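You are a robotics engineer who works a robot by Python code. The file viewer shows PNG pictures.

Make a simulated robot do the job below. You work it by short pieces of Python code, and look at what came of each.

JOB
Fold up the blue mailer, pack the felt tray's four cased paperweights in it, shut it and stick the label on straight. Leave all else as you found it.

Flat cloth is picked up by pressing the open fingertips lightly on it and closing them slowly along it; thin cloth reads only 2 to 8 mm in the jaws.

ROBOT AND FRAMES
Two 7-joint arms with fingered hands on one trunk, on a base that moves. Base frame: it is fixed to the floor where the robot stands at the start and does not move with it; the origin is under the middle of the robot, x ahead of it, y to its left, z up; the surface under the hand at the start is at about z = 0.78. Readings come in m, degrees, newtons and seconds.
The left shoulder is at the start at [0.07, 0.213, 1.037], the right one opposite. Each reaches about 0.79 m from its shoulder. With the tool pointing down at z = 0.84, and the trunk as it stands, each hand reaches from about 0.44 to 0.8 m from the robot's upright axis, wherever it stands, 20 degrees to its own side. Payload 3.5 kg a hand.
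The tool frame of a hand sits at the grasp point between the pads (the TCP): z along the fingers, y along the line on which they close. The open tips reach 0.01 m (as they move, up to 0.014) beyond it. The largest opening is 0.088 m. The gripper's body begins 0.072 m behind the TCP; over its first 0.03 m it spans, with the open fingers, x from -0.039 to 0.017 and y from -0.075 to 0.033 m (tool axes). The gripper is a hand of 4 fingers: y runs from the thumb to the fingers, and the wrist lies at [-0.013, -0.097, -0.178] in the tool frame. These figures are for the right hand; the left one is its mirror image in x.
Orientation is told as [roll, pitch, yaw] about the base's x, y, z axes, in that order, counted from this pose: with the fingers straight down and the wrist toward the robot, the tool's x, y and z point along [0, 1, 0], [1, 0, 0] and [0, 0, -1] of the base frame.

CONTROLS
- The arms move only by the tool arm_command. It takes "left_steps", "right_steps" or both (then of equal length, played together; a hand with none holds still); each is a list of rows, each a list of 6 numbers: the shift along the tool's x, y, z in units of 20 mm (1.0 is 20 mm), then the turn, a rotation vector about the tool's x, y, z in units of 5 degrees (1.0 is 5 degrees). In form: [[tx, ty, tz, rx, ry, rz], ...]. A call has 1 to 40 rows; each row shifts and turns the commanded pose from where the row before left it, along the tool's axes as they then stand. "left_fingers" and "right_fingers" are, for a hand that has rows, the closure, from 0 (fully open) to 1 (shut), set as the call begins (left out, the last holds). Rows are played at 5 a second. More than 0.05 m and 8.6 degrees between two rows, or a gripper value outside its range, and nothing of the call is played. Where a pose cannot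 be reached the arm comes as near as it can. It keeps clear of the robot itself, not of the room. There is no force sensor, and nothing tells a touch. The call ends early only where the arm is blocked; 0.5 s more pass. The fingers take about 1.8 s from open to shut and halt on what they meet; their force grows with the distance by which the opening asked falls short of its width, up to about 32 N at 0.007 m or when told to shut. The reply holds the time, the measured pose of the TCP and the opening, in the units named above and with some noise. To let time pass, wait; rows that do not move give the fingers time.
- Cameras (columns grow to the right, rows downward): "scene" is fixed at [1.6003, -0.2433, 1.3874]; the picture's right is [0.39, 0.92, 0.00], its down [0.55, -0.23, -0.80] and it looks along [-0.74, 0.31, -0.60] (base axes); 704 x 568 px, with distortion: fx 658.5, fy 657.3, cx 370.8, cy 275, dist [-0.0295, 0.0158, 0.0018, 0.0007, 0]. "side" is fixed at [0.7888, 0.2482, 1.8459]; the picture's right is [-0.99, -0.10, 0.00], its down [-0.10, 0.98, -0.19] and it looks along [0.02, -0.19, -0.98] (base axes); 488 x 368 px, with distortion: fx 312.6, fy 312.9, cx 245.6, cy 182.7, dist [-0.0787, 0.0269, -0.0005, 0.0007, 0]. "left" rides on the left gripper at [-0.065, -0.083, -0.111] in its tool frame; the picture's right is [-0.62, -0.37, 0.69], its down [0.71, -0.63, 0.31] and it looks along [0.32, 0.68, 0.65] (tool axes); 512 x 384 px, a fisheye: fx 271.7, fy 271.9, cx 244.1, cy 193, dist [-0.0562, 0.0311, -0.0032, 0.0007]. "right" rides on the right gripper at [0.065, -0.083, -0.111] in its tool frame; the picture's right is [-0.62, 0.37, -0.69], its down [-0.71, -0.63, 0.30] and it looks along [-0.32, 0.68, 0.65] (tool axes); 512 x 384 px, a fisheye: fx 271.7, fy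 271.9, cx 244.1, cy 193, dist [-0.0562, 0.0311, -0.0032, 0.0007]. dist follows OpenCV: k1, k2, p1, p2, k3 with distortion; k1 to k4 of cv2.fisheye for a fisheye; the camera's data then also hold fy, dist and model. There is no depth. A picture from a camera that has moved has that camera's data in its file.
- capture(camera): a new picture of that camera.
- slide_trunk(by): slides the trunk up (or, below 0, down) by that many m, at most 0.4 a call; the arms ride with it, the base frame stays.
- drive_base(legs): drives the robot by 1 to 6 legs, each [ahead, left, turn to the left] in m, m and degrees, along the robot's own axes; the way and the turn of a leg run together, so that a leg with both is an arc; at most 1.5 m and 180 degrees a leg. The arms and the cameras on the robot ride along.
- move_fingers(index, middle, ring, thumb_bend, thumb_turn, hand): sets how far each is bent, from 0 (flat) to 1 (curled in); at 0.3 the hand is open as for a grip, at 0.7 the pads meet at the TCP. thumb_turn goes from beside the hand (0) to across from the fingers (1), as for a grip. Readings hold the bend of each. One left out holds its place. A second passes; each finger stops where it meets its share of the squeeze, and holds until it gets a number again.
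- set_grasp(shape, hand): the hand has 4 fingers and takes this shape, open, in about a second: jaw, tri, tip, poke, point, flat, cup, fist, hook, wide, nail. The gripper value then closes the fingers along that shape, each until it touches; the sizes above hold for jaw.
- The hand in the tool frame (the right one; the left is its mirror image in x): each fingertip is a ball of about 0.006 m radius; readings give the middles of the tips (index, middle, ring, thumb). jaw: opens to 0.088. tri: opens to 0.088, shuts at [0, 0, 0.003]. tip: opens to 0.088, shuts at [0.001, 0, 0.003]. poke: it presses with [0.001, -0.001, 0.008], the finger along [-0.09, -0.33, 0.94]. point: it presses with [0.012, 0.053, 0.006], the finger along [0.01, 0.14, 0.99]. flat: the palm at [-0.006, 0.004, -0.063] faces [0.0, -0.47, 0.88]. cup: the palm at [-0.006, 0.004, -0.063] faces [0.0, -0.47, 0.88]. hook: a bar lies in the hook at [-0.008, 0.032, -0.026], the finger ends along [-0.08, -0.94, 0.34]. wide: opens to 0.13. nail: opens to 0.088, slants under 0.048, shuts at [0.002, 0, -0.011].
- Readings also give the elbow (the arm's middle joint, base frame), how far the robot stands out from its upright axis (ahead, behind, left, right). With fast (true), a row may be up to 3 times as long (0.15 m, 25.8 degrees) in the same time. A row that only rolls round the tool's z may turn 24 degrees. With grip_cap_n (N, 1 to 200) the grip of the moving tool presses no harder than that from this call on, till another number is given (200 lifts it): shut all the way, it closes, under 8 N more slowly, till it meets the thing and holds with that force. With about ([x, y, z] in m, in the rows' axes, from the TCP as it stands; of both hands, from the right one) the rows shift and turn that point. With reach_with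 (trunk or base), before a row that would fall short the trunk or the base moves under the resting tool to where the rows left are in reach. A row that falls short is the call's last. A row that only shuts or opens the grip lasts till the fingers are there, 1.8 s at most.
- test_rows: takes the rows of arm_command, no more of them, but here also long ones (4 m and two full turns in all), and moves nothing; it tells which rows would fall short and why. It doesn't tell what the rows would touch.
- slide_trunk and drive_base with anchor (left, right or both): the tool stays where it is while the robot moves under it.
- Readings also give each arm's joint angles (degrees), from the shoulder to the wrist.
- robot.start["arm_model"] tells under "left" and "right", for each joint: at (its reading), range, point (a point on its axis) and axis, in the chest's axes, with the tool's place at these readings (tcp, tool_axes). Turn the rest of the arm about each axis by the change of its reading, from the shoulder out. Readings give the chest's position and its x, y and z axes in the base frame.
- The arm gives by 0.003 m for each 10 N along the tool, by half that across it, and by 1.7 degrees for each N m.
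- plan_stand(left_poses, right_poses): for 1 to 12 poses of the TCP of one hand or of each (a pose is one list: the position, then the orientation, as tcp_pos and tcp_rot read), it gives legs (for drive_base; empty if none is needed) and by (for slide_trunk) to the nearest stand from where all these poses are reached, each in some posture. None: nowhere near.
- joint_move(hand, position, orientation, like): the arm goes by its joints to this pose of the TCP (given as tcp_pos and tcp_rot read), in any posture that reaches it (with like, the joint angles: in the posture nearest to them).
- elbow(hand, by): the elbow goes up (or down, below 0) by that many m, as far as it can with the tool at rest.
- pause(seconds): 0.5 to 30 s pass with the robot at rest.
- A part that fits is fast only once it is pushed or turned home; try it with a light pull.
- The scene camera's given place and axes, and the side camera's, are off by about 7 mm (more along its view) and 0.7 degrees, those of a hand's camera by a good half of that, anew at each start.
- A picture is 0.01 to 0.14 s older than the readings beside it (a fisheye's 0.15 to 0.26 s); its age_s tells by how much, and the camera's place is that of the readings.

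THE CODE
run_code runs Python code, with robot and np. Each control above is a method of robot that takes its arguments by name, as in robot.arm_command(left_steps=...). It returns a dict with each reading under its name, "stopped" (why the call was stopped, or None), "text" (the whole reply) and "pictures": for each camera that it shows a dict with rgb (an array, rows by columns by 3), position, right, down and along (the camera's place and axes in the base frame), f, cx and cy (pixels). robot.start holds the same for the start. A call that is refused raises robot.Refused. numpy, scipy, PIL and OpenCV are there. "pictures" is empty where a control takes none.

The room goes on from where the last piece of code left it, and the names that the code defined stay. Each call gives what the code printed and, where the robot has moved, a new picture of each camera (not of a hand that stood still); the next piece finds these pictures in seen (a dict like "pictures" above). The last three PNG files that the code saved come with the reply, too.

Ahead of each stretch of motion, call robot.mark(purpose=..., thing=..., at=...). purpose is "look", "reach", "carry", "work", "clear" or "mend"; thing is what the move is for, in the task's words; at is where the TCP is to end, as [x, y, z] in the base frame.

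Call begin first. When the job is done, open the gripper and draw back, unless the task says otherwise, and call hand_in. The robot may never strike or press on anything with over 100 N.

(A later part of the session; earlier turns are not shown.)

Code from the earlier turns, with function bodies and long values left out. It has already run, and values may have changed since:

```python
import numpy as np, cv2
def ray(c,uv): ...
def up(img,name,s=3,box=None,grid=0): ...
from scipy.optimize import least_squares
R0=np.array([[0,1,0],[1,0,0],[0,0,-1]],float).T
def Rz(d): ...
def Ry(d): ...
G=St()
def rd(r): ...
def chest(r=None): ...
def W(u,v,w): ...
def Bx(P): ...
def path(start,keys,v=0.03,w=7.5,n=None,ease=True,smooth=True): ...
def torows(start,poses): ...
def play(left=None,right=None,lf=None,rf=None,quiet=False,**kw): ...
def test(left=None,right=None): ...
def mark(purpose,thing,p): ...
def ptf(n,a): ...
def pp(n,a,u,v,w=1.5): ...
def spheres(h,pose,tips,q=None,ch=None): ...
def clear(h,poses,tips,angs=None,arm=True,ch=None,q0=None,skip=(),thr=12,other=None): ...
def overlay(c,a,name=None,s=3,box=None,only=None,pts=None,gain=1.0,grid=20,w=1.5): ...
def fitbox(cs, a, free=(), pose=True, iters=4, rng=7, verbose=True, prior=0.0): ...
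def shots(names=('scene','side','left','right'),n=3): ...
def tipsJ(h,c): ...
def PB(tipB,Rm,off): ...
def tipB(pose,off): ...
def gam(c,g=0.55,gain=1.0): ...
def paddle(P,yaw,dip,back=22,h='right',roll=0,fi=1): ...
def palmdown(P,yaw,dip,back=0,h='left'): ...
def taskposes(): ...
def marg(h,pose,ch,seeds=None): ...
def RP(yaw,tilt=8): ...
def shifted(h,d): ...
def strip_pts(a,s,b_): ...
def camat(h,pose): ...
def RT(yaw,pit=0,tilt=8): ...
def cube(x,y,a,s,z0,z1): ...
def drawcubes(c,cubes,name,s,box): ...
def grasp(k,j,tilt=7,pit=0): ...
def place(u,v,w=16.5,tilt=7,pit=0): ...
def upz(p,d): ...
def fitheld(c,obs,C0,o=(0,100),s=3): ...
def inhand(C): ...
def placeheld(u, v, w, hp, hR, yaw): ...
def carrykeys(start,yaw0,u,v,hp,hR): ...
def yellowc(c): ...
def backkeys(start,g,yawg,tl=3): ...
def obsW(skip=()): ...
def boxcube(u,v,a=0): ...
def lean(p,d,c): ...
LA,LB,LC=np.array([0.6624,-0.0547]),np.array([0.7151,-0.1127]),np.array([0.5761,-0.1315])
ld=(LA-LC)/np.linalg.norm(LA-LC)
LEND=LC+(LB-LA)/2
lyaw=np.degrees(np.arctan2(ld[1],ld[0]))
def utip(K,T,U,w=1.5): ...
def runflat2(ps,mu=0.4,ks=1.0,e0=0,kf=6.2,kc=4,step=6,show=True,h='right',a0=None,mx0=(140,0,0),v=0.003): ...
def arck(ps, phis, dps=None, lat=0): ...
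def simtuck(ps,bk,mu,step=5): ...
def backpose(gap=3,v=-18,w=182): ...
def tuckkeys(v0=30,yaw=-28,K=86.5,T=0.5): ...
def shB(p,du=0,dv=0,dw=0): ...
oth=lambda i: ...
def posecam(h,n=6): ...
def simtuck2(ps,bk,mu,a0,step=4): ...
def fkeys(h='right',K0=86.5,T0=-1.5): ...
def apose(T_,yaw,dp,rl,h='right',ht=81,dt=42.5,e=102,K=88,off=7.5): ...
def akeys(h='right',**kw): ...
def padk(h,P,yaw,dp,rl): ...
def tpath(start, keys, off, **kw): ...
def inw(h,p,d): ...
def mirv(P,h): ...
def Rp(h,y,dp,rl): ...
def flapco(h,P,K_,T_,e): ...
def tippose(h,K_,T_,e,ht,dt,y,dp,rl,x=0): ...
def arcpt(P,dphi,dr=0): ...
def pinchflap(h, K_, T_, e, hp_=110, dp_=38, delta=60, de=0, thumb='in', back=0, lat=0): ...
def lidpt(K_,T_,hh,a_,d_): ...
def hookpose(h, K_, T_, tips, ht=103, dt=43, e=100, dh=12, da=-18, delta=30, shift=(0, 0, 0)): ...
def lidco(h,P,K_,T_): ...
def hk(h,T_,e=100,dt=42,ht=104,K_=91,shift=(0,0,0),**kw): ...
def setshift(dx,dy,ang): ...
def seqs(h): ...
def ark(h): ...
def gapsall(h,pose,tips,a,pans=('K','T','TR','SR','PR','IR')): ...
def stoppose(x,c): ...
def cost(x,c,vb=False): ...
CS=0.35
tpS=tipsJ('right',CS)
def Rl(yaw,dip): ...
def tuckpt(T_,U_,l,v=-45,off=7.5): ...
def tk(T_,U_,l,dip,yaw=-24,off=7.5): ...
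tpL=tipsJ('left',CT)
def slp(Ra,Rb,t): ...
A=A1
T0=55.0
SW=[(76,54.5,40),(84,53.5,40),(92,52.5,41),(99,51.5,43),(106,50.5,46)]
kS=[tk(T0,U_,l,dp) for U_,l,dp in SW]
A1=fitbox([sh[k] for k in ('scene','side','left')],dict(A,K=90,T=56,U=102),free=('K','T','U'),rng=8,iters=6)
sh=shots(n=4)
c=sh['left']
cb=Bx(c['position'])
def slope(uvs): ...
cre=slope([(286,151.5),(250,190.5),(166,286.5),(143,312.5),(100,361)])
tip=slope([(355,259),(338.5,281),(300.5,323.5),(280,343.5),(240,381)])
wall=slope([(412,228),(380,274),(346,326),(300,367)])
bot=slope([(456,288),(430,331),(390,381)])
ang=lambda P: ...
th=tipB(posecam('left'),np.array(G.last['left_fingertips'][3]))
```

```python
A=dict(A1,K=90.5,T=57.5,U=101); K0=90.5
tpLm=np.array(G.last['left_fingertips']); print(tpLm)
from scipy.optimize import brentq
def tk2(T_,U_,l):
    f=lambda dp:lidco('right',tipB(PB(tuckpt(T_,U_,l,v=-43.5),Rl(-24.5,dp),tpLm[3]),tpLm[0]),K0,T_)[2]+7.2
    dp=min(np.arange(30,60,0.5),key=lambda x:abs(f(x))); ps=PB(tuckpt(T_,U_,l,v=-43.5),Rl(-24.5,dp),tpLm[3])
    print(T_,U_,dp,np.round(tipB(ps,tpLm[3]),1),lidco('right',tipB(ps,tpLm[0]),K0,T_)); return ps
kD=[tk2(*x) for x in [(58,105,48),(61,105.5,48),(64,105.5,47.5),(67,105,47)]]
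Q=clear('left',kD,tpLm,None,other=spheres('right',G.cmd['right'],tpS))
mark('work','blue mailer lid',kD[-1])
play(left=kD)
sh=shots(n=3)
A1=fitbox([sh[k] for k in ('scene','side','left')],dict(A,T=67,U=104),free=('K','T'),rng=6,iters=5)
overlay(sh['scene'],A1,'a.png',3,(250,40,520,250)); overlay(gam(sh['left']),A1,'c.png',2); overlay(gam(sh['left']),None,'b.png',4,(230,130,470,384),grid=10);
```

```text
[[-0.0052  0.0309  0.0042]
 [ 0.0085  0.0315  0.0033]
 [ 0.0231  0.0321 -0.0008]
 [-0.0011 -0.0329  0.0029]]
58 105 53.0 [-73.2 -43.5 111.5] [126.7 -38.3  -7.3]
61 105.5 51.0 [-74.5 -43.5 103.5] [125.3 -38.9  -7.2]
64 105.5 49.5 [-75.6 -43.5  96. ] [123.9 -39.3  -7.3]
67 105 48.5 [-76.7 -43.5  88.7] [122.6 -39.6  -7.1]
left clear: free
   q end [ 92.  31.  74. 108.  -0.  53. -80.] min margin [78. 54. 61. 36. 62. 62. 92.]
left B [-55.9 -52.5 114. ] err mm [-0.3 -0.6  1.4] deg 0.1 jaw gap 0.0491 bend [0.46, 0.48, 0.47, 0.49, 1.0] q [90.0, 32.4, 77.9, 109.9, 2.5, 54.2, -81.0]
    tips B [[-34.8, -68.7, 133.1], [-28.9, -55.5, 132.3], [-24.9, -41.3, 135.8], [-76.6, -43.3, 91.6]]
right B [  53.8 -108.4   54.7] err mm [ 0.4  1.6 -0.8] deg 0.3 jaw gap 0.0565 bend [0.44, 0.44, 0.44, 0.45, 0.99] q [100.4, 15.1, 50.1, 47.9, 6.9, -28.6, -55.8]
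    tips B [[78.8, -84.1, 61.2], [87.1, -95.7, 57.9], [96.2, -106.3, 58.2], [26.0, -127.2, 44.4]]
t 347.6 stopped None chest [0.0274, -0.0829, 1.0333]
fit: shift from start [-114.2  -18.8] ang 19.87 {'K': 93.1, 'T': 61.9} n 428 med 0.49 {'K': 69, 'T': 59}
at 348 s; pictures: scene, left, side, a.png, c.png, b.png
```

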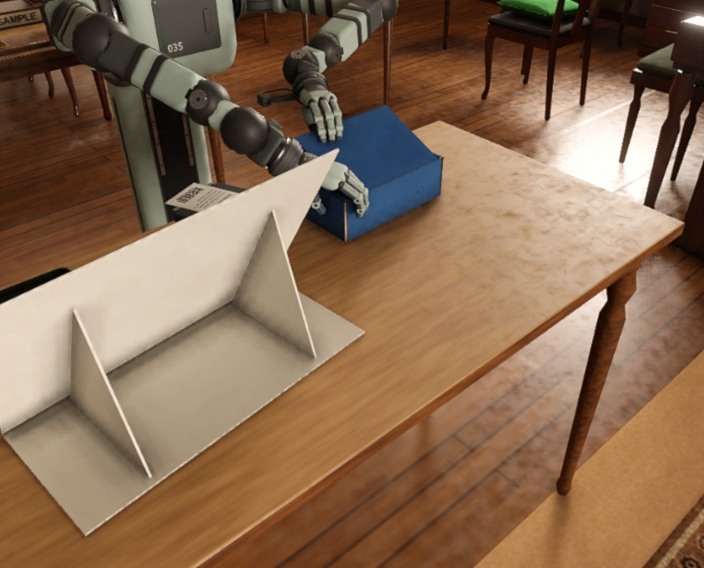

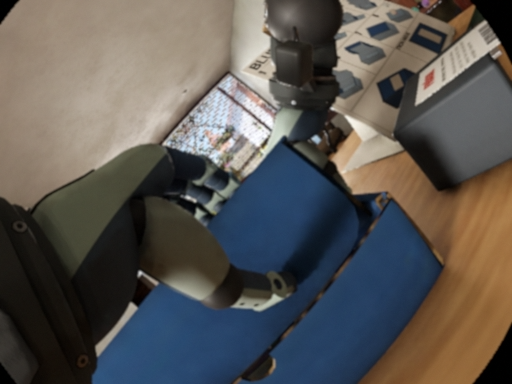

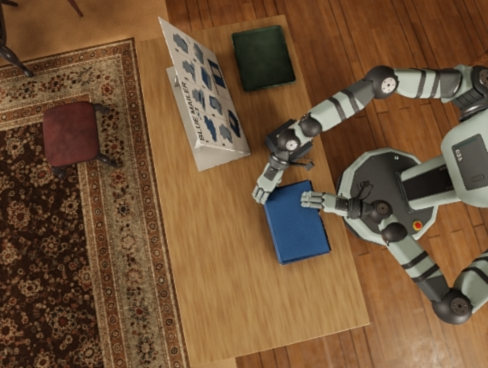

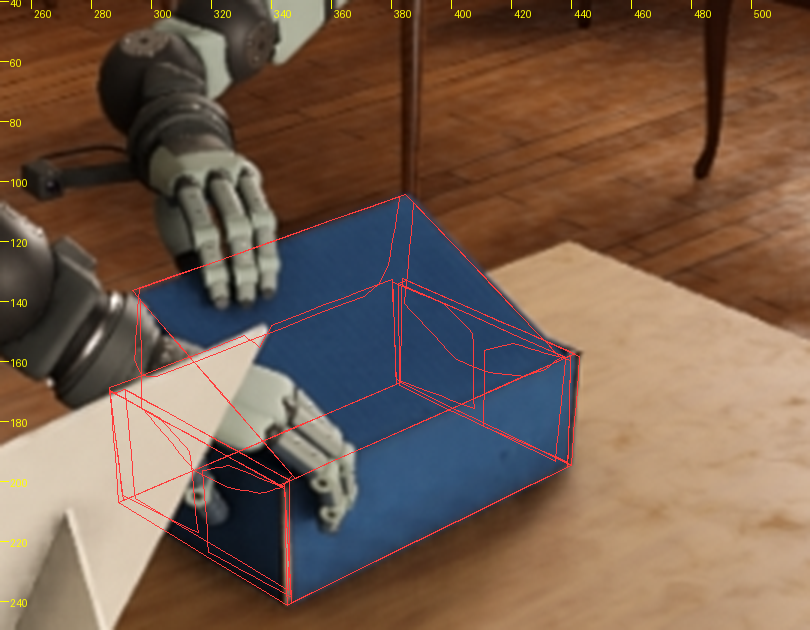

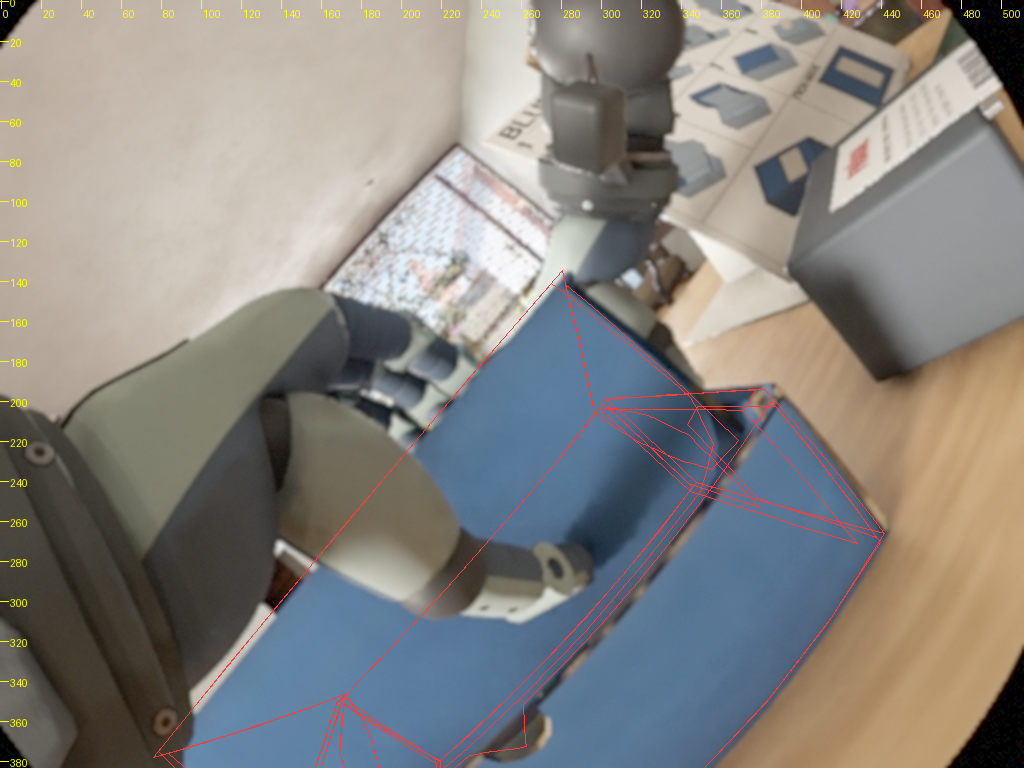

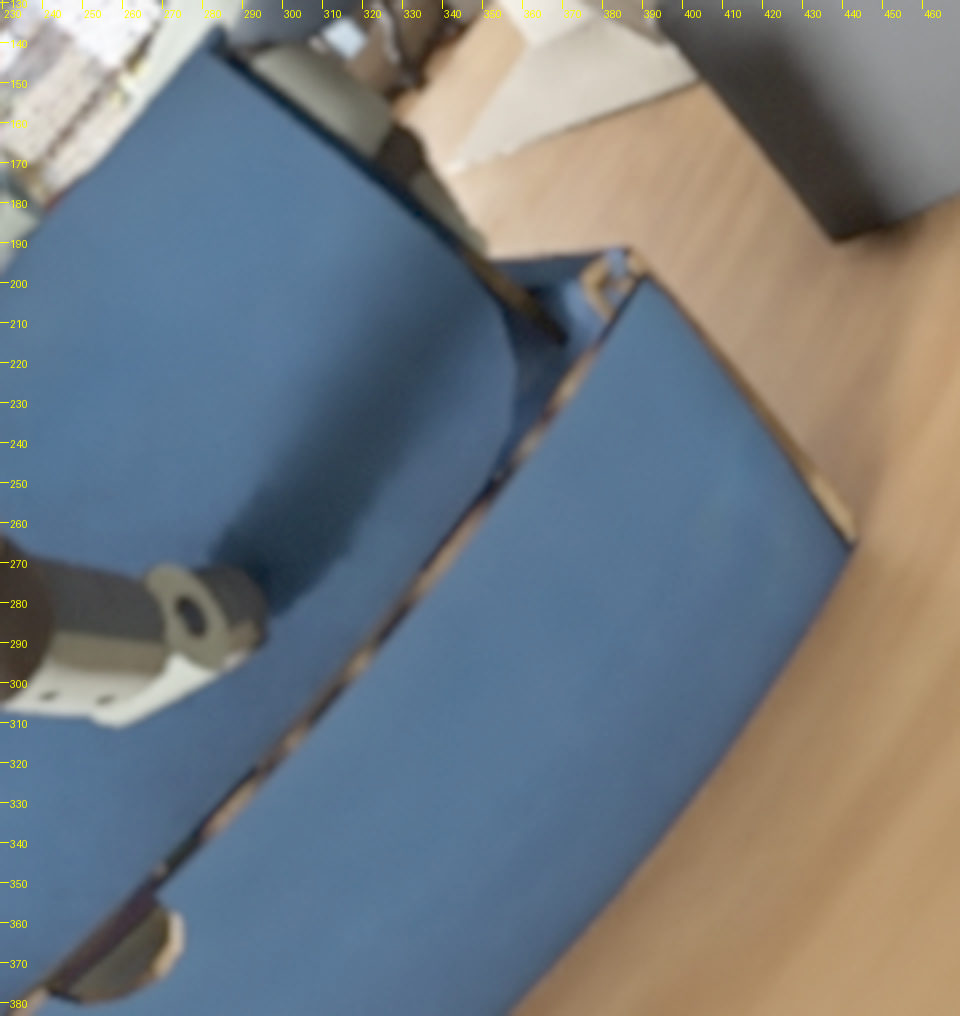

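```python
A=dict(A1,K=91,T=65,U=104); K0=91
tpLm=tipsJ('left',0.44)
def ip(T_,hh,dp,dd=-7.2): return PB(pp('T',dict(A,K=K0,T=T_),152+hh,-68,1.5+dd),Rl(-24.5,dp),tpLm[0])
CL=[(68.5,118,55),(71.5,115,60.5),(73.5,116,69),(78,118,74),(83,120,75),(87,121,75),(89.5,121,75),(90.7,121,75)]
kC=[ip(*x) for x in CL]
for x,p in zip(CL,kC): print(x,np.round([tipB(p,t) for t in tpLm]).tolist())
Q=clear('left',kC,tpLm,lambda i:dict(A,K=K0,T=CL[i][0],U=[104,102,99,96,93,91,91,91][i]),other=spheres('right',G.cmd['right'],tpS,G.last['right_joint angles']))
test(left=kC); print(np.abs(np.array(torows(G.cmd['left'],kC))).max(0))
```

```text
(68.5, 118, 55) [[-32.0, -68.0, 125.0], [-26.0, -56.0, 124.0], [-22.0, -42.0, 127.0], [-76.0, -43.0, 90.0]]
(71.5, 115, 60.5) [[-32.0, -68.0, 118.0], [-25.0, -56.0, 118.0], [-21.0, -42.0, 120.0], [-78.0, -41.0, 88.0]]
(73.5, 116, 69) [[-34.0, -68.0, 114.0], [-28.0, -56.0, 114.0], [-23.0, -42.0, 117.0], [-84.0, -40.0, 93.0]]
(78, 118, 74) [[-39.0, -68.0, 106.0], [-32.0, -56.0, 106.0], [-27.0, -42.0, 109.0], [-90.0, -39.0, 90.0]]
(83, 120, 75) [[-43.0, -68.0, 96.0], [-36.0, -56.0, 96.0], [-31.0, -42.0, 99.0], [-95.0, -39.0, 81.0]]
(87, 121, 75) [[-45.0, -68.0, 88.0], [-39.0, -56.0, 88.0], [-33.0, -42.0, 90.0], [-97.0, -39.0, 73.0]]
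(89.5, 121, 75) [[-45.0, -68.0, 83.0], [-39.0, -56.0, 82.0], [-34.0, -42.0, 85.0], [-97.0, -39.0, 67.0]]
(90.7, 121, 75) [[-45.0, -68.0, 80.0], [-39.0, -56.0, 80.0], [-34.0, -42.0, 83.0], [-97.0, -39.0, 65.0]]
left clear: U/thT -2@0, T/midT -1@7, T/idxT -0@3, T/ringT 2@7, U/th 3@0, T/idx 5@0, F/thT 6@4, T/mid 6@7, T/ring 9@7, F/th 9@6
   q end [101.  22.  80.  98.  48.  31. -45.] min margin [ 69.  45.  57.  37.  30.  66. 102.]
every row is in reach
left fingertips at the last pose, as now bent (base frame): [[0.61, 0.082, 0.86], [0.61, 0.097, 0.86], [0.612, 0.111, 0.863], [0.549, 0.093, 0.845]]
[0.09540364 0.32878474 0.39677792 1.7        0.08012324 0.10163584]
at 348 s; pictures: scene, side
```

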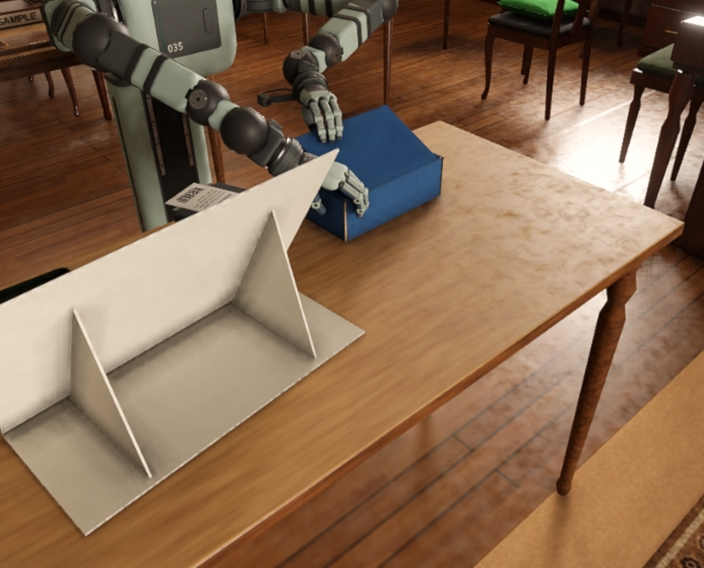

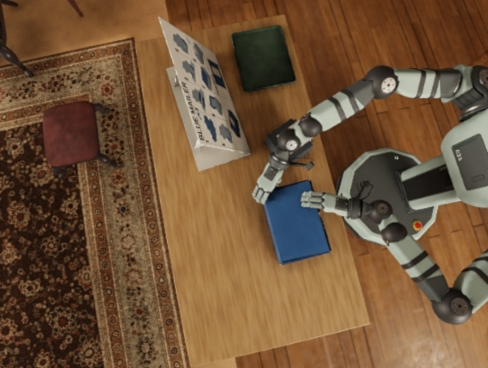

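```python
mark('work','blue mailer lid',kC[-1])
play(left=kC[:4])
sh=shots(n=3)
A1=fitbox([sh[k] for k in ('scene','side','left')],dict(A,T=77,U=97),free=('K','T','F'),rng=6,iters=5)
overlay(sh['scene'],A1,'a.png',3,(250,40,520,250)); overlay(gam(sh['left']),A1,'c.png',2);
```

```text
left B [-63.3 -52.1 100.9] err mm [ 0.3 -1.   0.8] deg 0.1 jaw gap 0.0505 bend [0.47, 0.46, 0.48, 0.47, 1.0] q [93.3, 23.0, 95.7, 96.4, 58.0, 35.1, -51.2]
    tips B [[-37.1, -69.3, 106.5], [-30.7, -57.5, 106.1], [-27.0, -43.6, 109.7], [-90.8, -39.9, 90.5]]
right B [  55.5 -108.7   54.5] err mm [ 0.1  1.7 -1. ] deg 0.3 jaw gap 0.0584 bend [0.43, 0.44, 0.44, 0.45, 0.99] q [100.1, 15.2, 50.1, 48.0, 6.6, -28.4, -56.0]
    tips B [[80.4, -84.0, 60.7], [88.7, -95.6, 57.8], [97.9, -106.1, 58.0], [28.0, -127.8, 44.2]]
t 349.6 stopped None chest [0.0294, -0.0809, 1.0363]
fit: shift from start [-114.1  -19.4] ang 20.16 {'K': 92.8, 'T': 75.2, 'F': 84.1} n 479 med 0.49 {'K': 75, 'T': 65, 'F': 44}
at 350 s; pictures: scene, left, side, a.png, c.png
```

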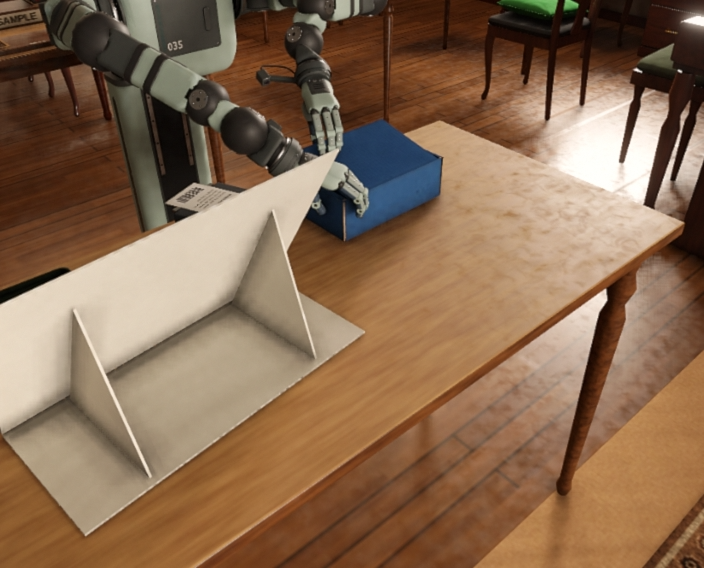

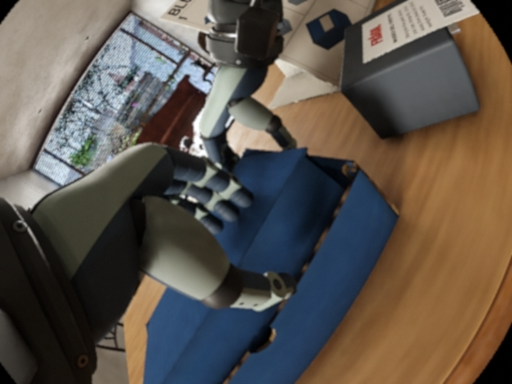

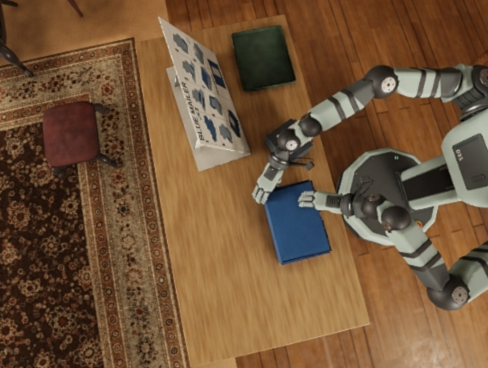

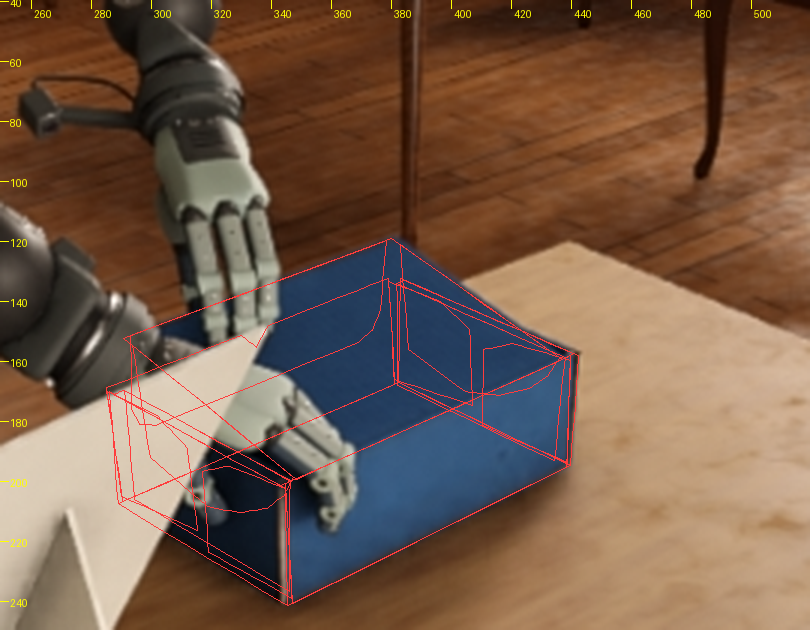

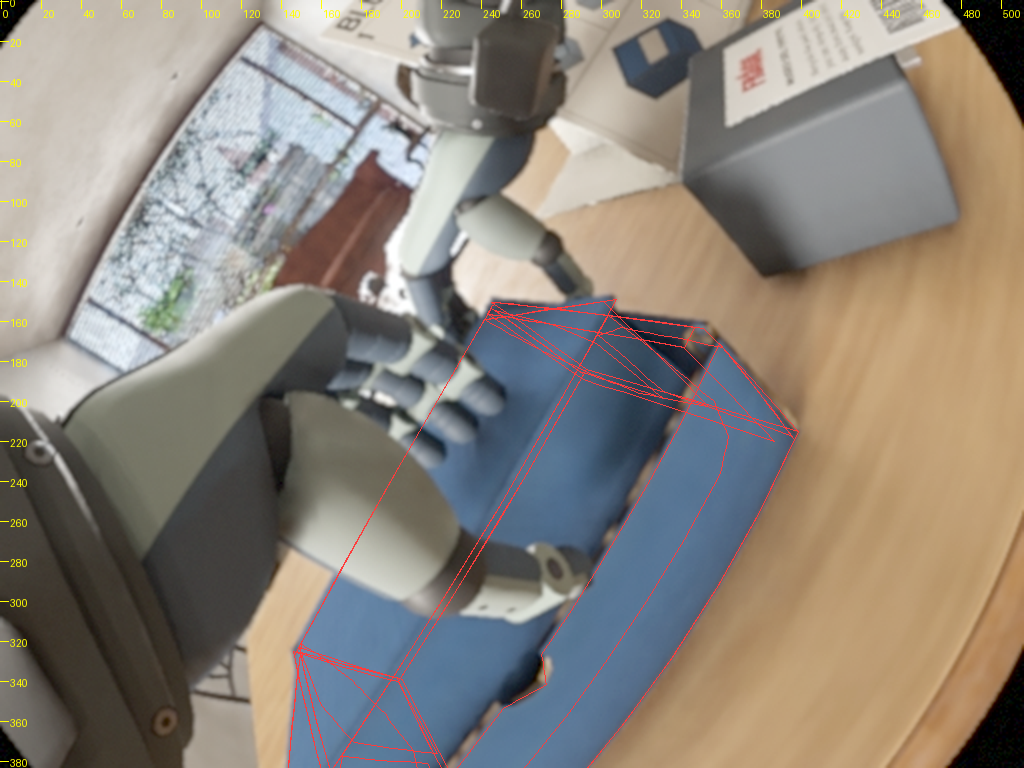

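```python
play(left=kC[4:])
sh=shots(n=3)
A1=fitbox([sh[k] for k in ('scene','side','left')],dict(A1,K=91,T=89.5,U=91),free=('K','T','F'),rng=5,iters=5)
up(gam(sh['scene'])['rgb'],'a.png',4,(270,100,470,250)); up(gam(sh['left'])['rgb'],'c.png',2); up(gam(sh['right'])['rgb'],'b.png',2);
```

```text
left B [-71.4 -50.   75.8] err mm [-0.6  0.2  1.1] deg 0.5 jaw gap 0.0508 bend [0.47, 0.47, 0.48, 0.47, 1.0] q [91.3, 23.3, 93.4, 97.7, 55.6, 37.2, -51.4]
    tips B [[-45.2, -67.3, 81.1], [-38.8, -55.5, 80.8], [-35.0, -41.6, 84.4], [-98.9, -37.5, 65.6]]
right B [  55.  -108.5   54.4] err mm [ 0.3  1.5 -1.1] deg 0.3 jaw gap 0.0559 bend [0.44, 0.44, 0.44, 0.45, 0.99] q [100.0, 15.2, 50.1, 47.9, 6.6, -28.4, -56.0]
    tips B [[79.9, -83.9, 61.4], [88.2, -95.6, 57.7], [97.4, -106.2, 57.9], [27.3, -127.5, 44.1]]
t 350.9 stopped None chest [0.0293, -0.081, 1.0363]
fit: shift from start [-115.3  -19.1] ang 19.72 {'K': 90.8, 'T': 87.3, 'F': 86.0} n 461 med 0.50 {'K': 78, 'T': 29, 'F': 55}
at 351 s; pictures: scene, left, side, a.png, c.png, b.png
```

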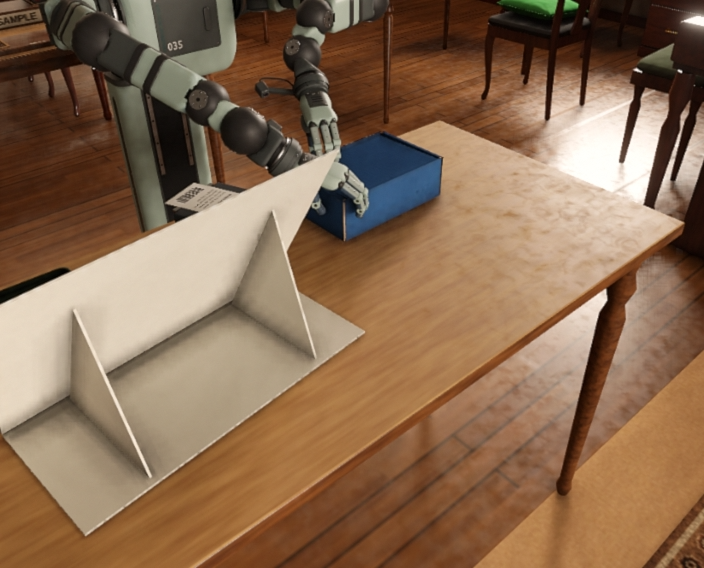

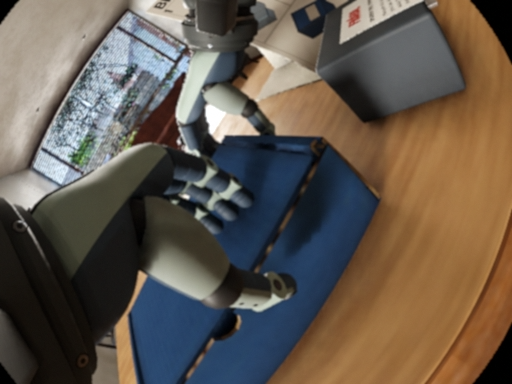

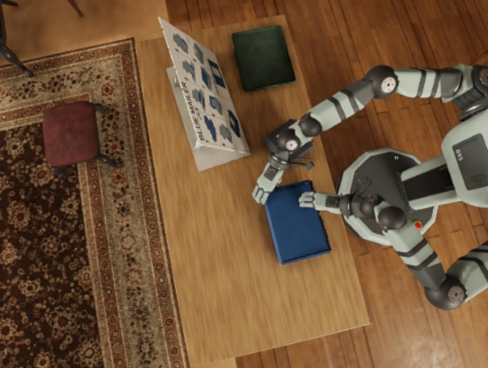

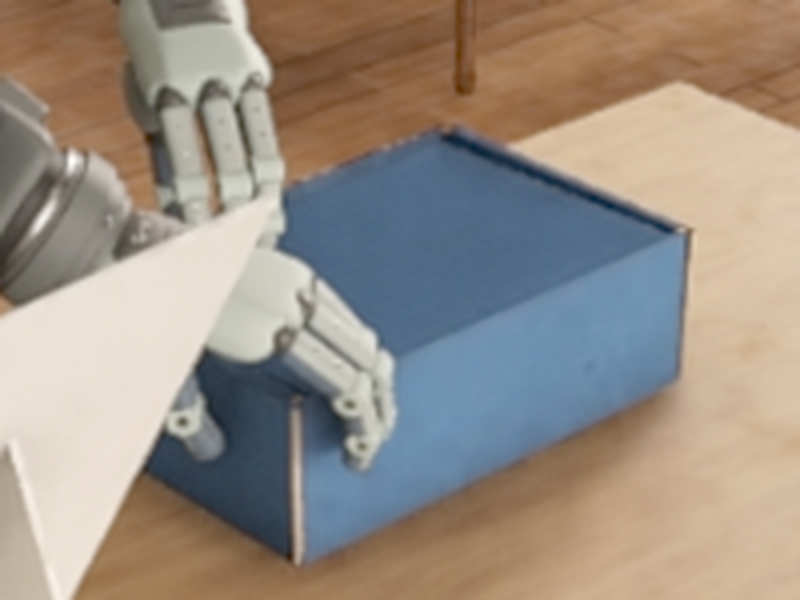

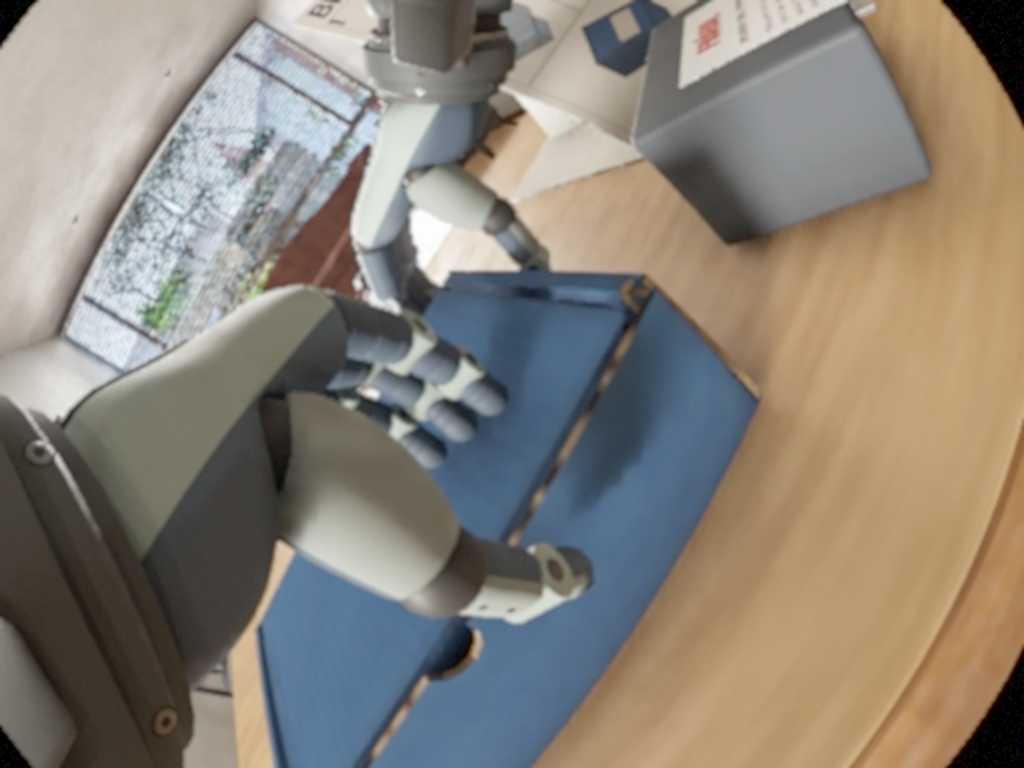

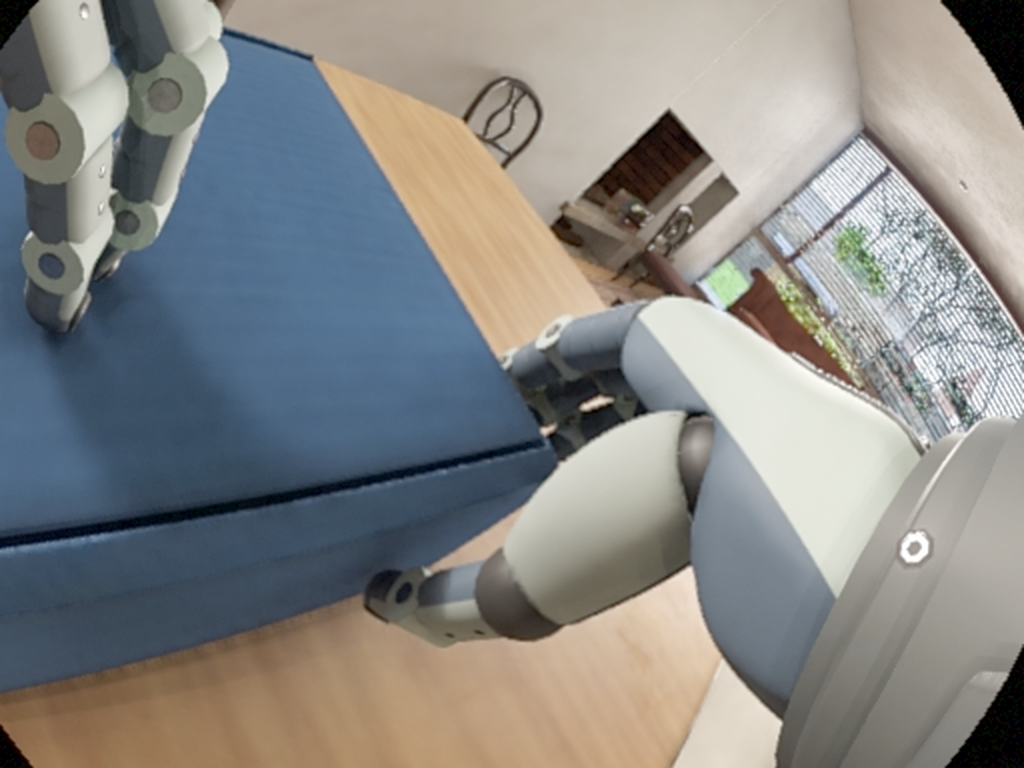

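```python
A=dict(A1,K=90.8,T=90,U=91)
ch=chest()
def Rlab(yawL,th,yr): return Rz(yawL)@Ry(th)@Rz(yr)@Ry(-90)@R0
for yr in (0,10,20,30):
    ps=[(np.r_[LEND-ld*0.035,0.865],Rlab(lyaw,14,yr)),(np.r_[LEND+ld*0.012,0.855],Rlab(lyaw,14,yr)),(np.r_[LEND,0.91],Rlab(lyaw,14,yr)),(W(-50,-20,135),Rlab(G.A,15,yr)),(W(-46,-20,105),Rlab(G.A,15,yr)),(W(-85,-20,110),Rlab(G.A,15,yr))]
    ms=[marg('right',p,ch) for p in ps]; print(yr,[round(m[0]) for m in ms],np.round(ms[1][1]),np.round(ms[4][1]))
    clear('right',ps,tipsJ('right',0.9),A,q0=ms[0][1],thr=20)
c=sh['left']; overlay(gam(c),None,'a.png',5,(300,0,480,130),grid=10)
overlay(sh['scene'],None,'b.png',9,(155,170,255,235),grid=10)
overlay(gam(sh['side']),None,'c.png',10,(255,105,330,175),grid=10);
```

```text
0 [17, 20, 21, 11, 10, 3] [  40.   66.   91.  104.  -64.   -8. -117.] [100.  -5.  41.  93.  20. 105. -21.]
 unreachable right 3 16.0 7.4 [  47.   11.   99.   89.  -68.   21. -158.]
 unreachable right 5 11.8 5.1 [  41.    9.   96.   91.  -76.   16. -166.]
right clear: label/idxT 0@1, label/midT 0@1, label/ringT 1@1, label/thT 3@1, label/th 3@1, F/thb 4@4, label/idx 5@1, F/th 5@4, label/mid 5@1, label/ring 5@1, U/th 7@4, T/th 7@4, U/thb 8@4, T/thb 8@4, disp/midT 11@1, T/thT 11@4, disp/idxT 11@1, disp/thT 14@1, disp/ringT 14@1, F/thT 16@5, disp/idx 18@1, disp/mid 18@1, U/thT 19@5
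   q end [  41.    9.   96.   91.  -76.   16. -166.] min margin [100.  28.  48.  29.   8.  94.   6.]
10 [19, 22, 22, 15, 13, 8] [  44.   67.   88.   97.  -62.  -17. -104.] [107. -10.  29.  96.  13. 101. -10.]
right clear: label/midT -0@1, label/ringT 0@1, label/idxT 1@1, label/thT 3@1, label/th 3@1, F/thb 4@4, label/ring 4@1, F/th 5@4, label/mid 5@1, label/idx 5@1, U/th 7@4, T/th 7@4, U/thb 8@4, T/thb 8@4, disp/midT 10@1, disp/ringT 10@1, T/thT 11@4, disp/idxT 12@1, disp/thT 14@1, F/thT 16@5, disp/mid 17@1, disp/ring 17@1, U/thT 19@5, disp/idx 19@1
   q end [  44.   14.   92.   98.  -75.   20. -163.] min margin [106.  36.  53.  35.   9.  90.   9.]
20 [20, 23, 24, 18, 18, 17] [ 46.  65.  89.  89. -61. -27. -92.] [  53.   19.   86.   89.  -66.   20. -138.]
right clear: label/ringT -1@1, label/midT -0@1, label/idxT 1@1, label/thT 3@1, F/thb 3@4, label/th 3@1, label/ring 3@1, F/th 4@4, label/mid 4@1, label/idx 5@1, T/th 6@4, U/th 6@4, U/thb 6@4, T/thb 6@4, disp/ringT 7@1, disp/midT 8@1, T/thT 11@4, disp/idxT 13@1, disp/ring 13@1, disp/thT 14@1, disp/mid 15@1, F/thT 16@5, U/thT 19@5, disp/idx 20@1, label/thb 20@1
   q end [  48.   22.   88.  100.  -69.   19. -148.] min margin [107.  43.  55.  43.  15.  86.  24.]
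30 [20, 23, 24, 23, 23, 22] [ 44.  61.  95.  80. -61. -39. -80.] [  58.   24.   82.   89.  -61.   14. -123.]
right clear: label/ringT -2@1, label/midT -1@1, label/idxT 1@1, F/thb 2@4, label/ring 2@1, label/thT 3@1, F/th 3@4, label/th 3@1, disp/ringT 3@1, label/mid 4@1, U/thb 4@4, T/thb 4@4, T/th 5@4, U/th 5@4, label/idx 5@1, disp/midT 7@1, table/wrist 8@1, disp/ring 10@1, T/thT 11@4, disp/idxT 14@1, disp/mid 14@1, disp/thT 14@1, F/thT 16@5, label/thb 18@1, U/thT 19@5
   q end [  51.   27.   87.  100.  -61.   14. -134.] min margin [105.  47.  50.  44.  20.  75.  38.]
at 351 s; pictures: a.png, b.png, c.png
```

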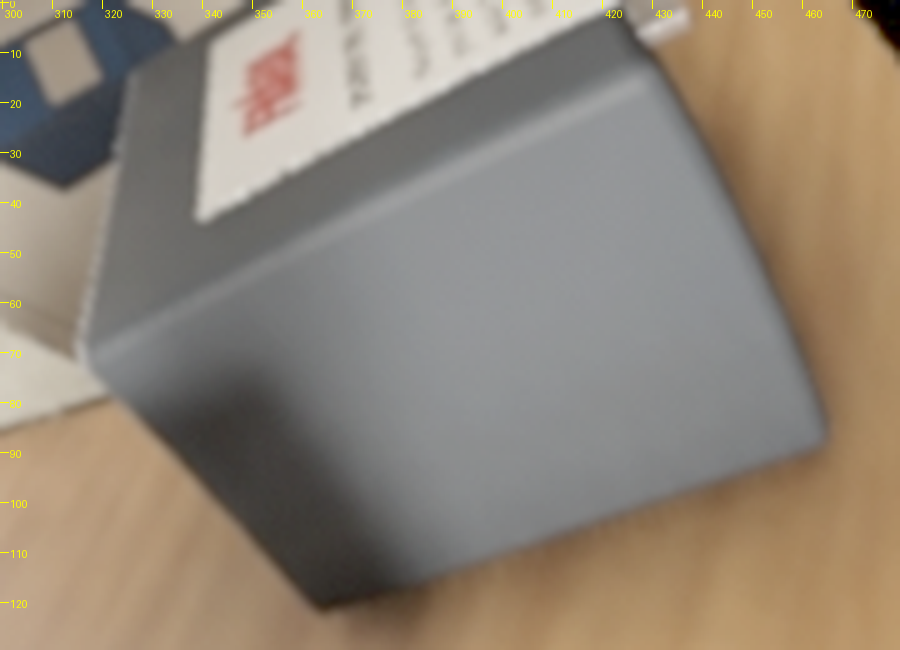

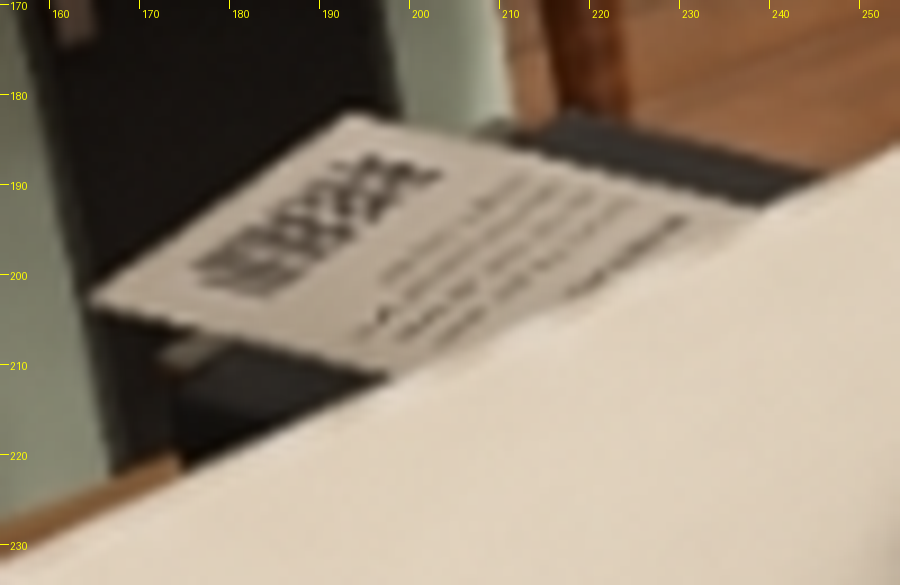

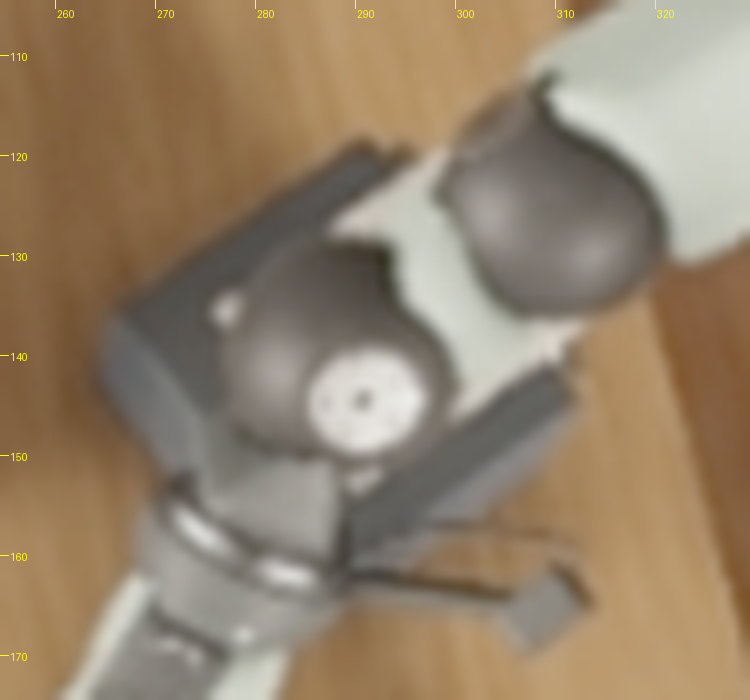

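```python
YR=20; TH=14
RG=Rlab(lyaw,TH,YR); ld3=np.r_[ld,0]
GR=(np.r_[LEND+ld*0.010,0.855]-RG@[0,0,0.003],RG)
PRE=(GR[0]-ld3*0.040+[0,0,0.002],RG)
cr,cl=G.cmd['right'],G.cmd['left']
kR=[shB(cr,8,-6,28),(W(45,-150,135),slp(cr[1],RG,0.12)),(W(-70,-255,150),slp(cr[1],RG,0.55)),(PRE[0]-ld3*0.012+[0,0,0.03],slp(cr[1],RG,0.92)),PRE]
PRb=path(cr,kR,v=0.035,w=7.5)
LW=(W(5,75,165),Rl(-50,78))
PLb=path(cl,[shB(cl,-2,2,35),LW],v=0.03,w=7)
print(len(PRb),len(PLb))
tt=tipsJ('right',CS)
Q=clear('right',PRb,tt,A,thr=25,other=lambda i:spheres('left',PLb[min(i,len(PLb)-1)],tpLm))
Q2=clear('left',PLb,tpLm,A,thr=15)
RP_=Rlab(G.A,15,YR)
later=path(PRE,[GR,upz(GR,0.05),(W(-80,-150,150),slp(RG,RP_,0.55)),(W(-50,-20,135),RP_),(W(-46,-20,105),RP_),(W(-85,-20,110),RP_)],v=0.045)
Q3=clear('right',later,tipsJ('right',0.9),A,q0=Q[-1],thr=8)
test(right=PRb+later,left=PLb)
```

```text
14 8
right clear: SR/thT 10@0, PR/thT 10@0, K/idxT 11@0, T/idxT 11@0, SR/th 12@0, PR/th 12@0, KR/thT 13@0, K/idx 16@0, T/idx 16@0, K/midT 17@0, T/midT 17@0, IR/thT 17@0, TR/idxT 17@0, KR/th 18@0, TR/midT 19@0, IR/th 20@0, K/mid 20@0, T/mid 20@0, PR/idxT 20@0, IR/idxT 21@0, PR/midT 21@0, TR/thT 21@0, SR/midT 21@0, T/thT 21@0, KR/midT 21@0, TR/idx 21@0, IR/midT 21@0, TR/mid 22@0, SR/mid 23@0, T/th 23@0, TR/th 23@0, KR/idxT 23@0, PR/idx 23@0, PR/mid 23@0, IR/idx 23@0, SR/ringT 24@0, IR/mid 24@0, SR/idxT 24@0, KR/mid 24@0, K/ringT 24@0
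   q end [ 63.  69.  59.  93. -77. -23. -88.] min margin [58. 37. 88. 34.  7. 82. 80.]
left clear: F/thT 15@0
   q end [110.  33.  76.  68.  42. -22. -87.] min margin [60. 46. 55. 46. 26. 82. 85.]
right clear: label/ringT -0@0, label/th -0@1, label/midT 0@0, label/idxT 1@0, label/thT 2@1, F/thb 3@11, F/th 4@11, label/ring 4@0, label/mid 5@0, label/idx 6@0, U/th 6@11, T/th 6@11, U/thb 7@11, T/thb 7@11
   q end [  50.   21.   86.   99.  -71.   20. -147.] min margin [103.  42.  61.  34.  12.  90.  25.]
every row is in reach
left fingertips at the last pose, as now bent (base frame): [[0.63, 0.214, 0.949], [0.638, 0.225, 0.949], [0.644, 0.238, 0.952], [0.58, 0.249, 0.937]]
right fingertips at the last pose, as now bent (base frame): [[0.561, 0.125, 0.923], [0.57, 0.114, 0.921], [0.577, 0.102, 0.921], [0.547, 0.115, 0.855]]
at 351 s; pictures: scene, side
```

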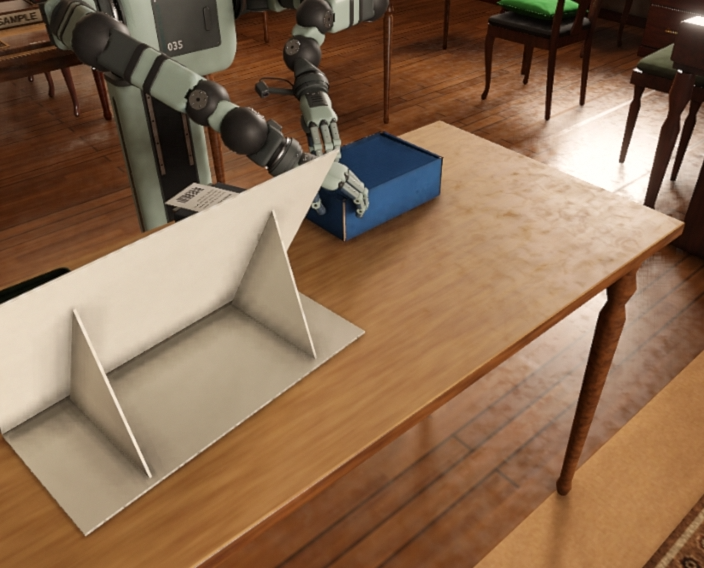

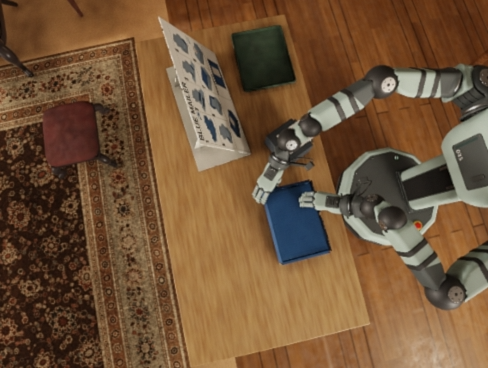

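```python
clear('right',[cr]+PRb[:4],tipsJ('right',0),A,arm=False,thr=8)
clear('right',PRb[3:],lambda i:tipsJ('right',min(0.6,0.11*i)),A,arm=False,thr=25)
mark('reach','label',GR)
rd(robot.set_grasp(shape='tri',hand='right'))
play(right=PRb[:3],left=PLb[:3],quiet=True)
play(right=PRb[3:],left=PLb[3:],rf=0.6)
print(G.last['right_fingertips'])
sh=shots(n=3)
up(gam(sh['scene'])['rgb'],'a.png',3,(140,80,470,260)); up(gam(sh['left'])['rgb'],'c.png',2); overlay(gam(sh['right']),None,'b.png',2,pts=np.array([np.r_[p,0.855] for p in (LA,LB,LC,LC+LB-LA)]));
```

```text
right clear: K/idx 4@0, T/idx 4@0
right clear: label/ringT 22@10, label/midT 24@10
left B [  5.6  74.6 164.2] err mm [ 0.6 -0.4 -0.8] deg 0.4 jaw gap 0.051 bend [0.47, 0.47, 0.48, 0.47, 1.0] q [100.7, 32.5, 96.4, 65.4, 55.9, -13.6, -98.1]
    tips B [[22.1, 47.7, 167.8], [33.1, 56.2, 168.6], [42.4, 66.4, 171.2], [-14.3, 98.0, 155.7]]
right B [-162.7 -308.6   76.1] err mm [-0.6  0.3 -1.6] deg 0.4 tri gap 0.0344 bend [0.54, 0.54, 0.95, 0.55, 1.0] q [67.9, 67.6, 51.1, 92.7, -80.7, -20.8, -87.4]
    tips B [[-160.5, -300.2, 99.2], [-149.4, -308.8, 97.8], [-183.1, -355.3, 78.8], [-165.8, -309.2, 52.2]]
t 357.0 stopped None chest [0.0276, -0.0818, 1.0365]
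[[0.0069, 0.0236, 0.0018], [-0.0069, 0.0241, 0.0044], [-0.0214, -0.0062, -0.0459], [-0.0005, -0.0239, 0.0029]]
at 357 s; pictures: scene, right, left, side, a.png, c.png, b.png
```

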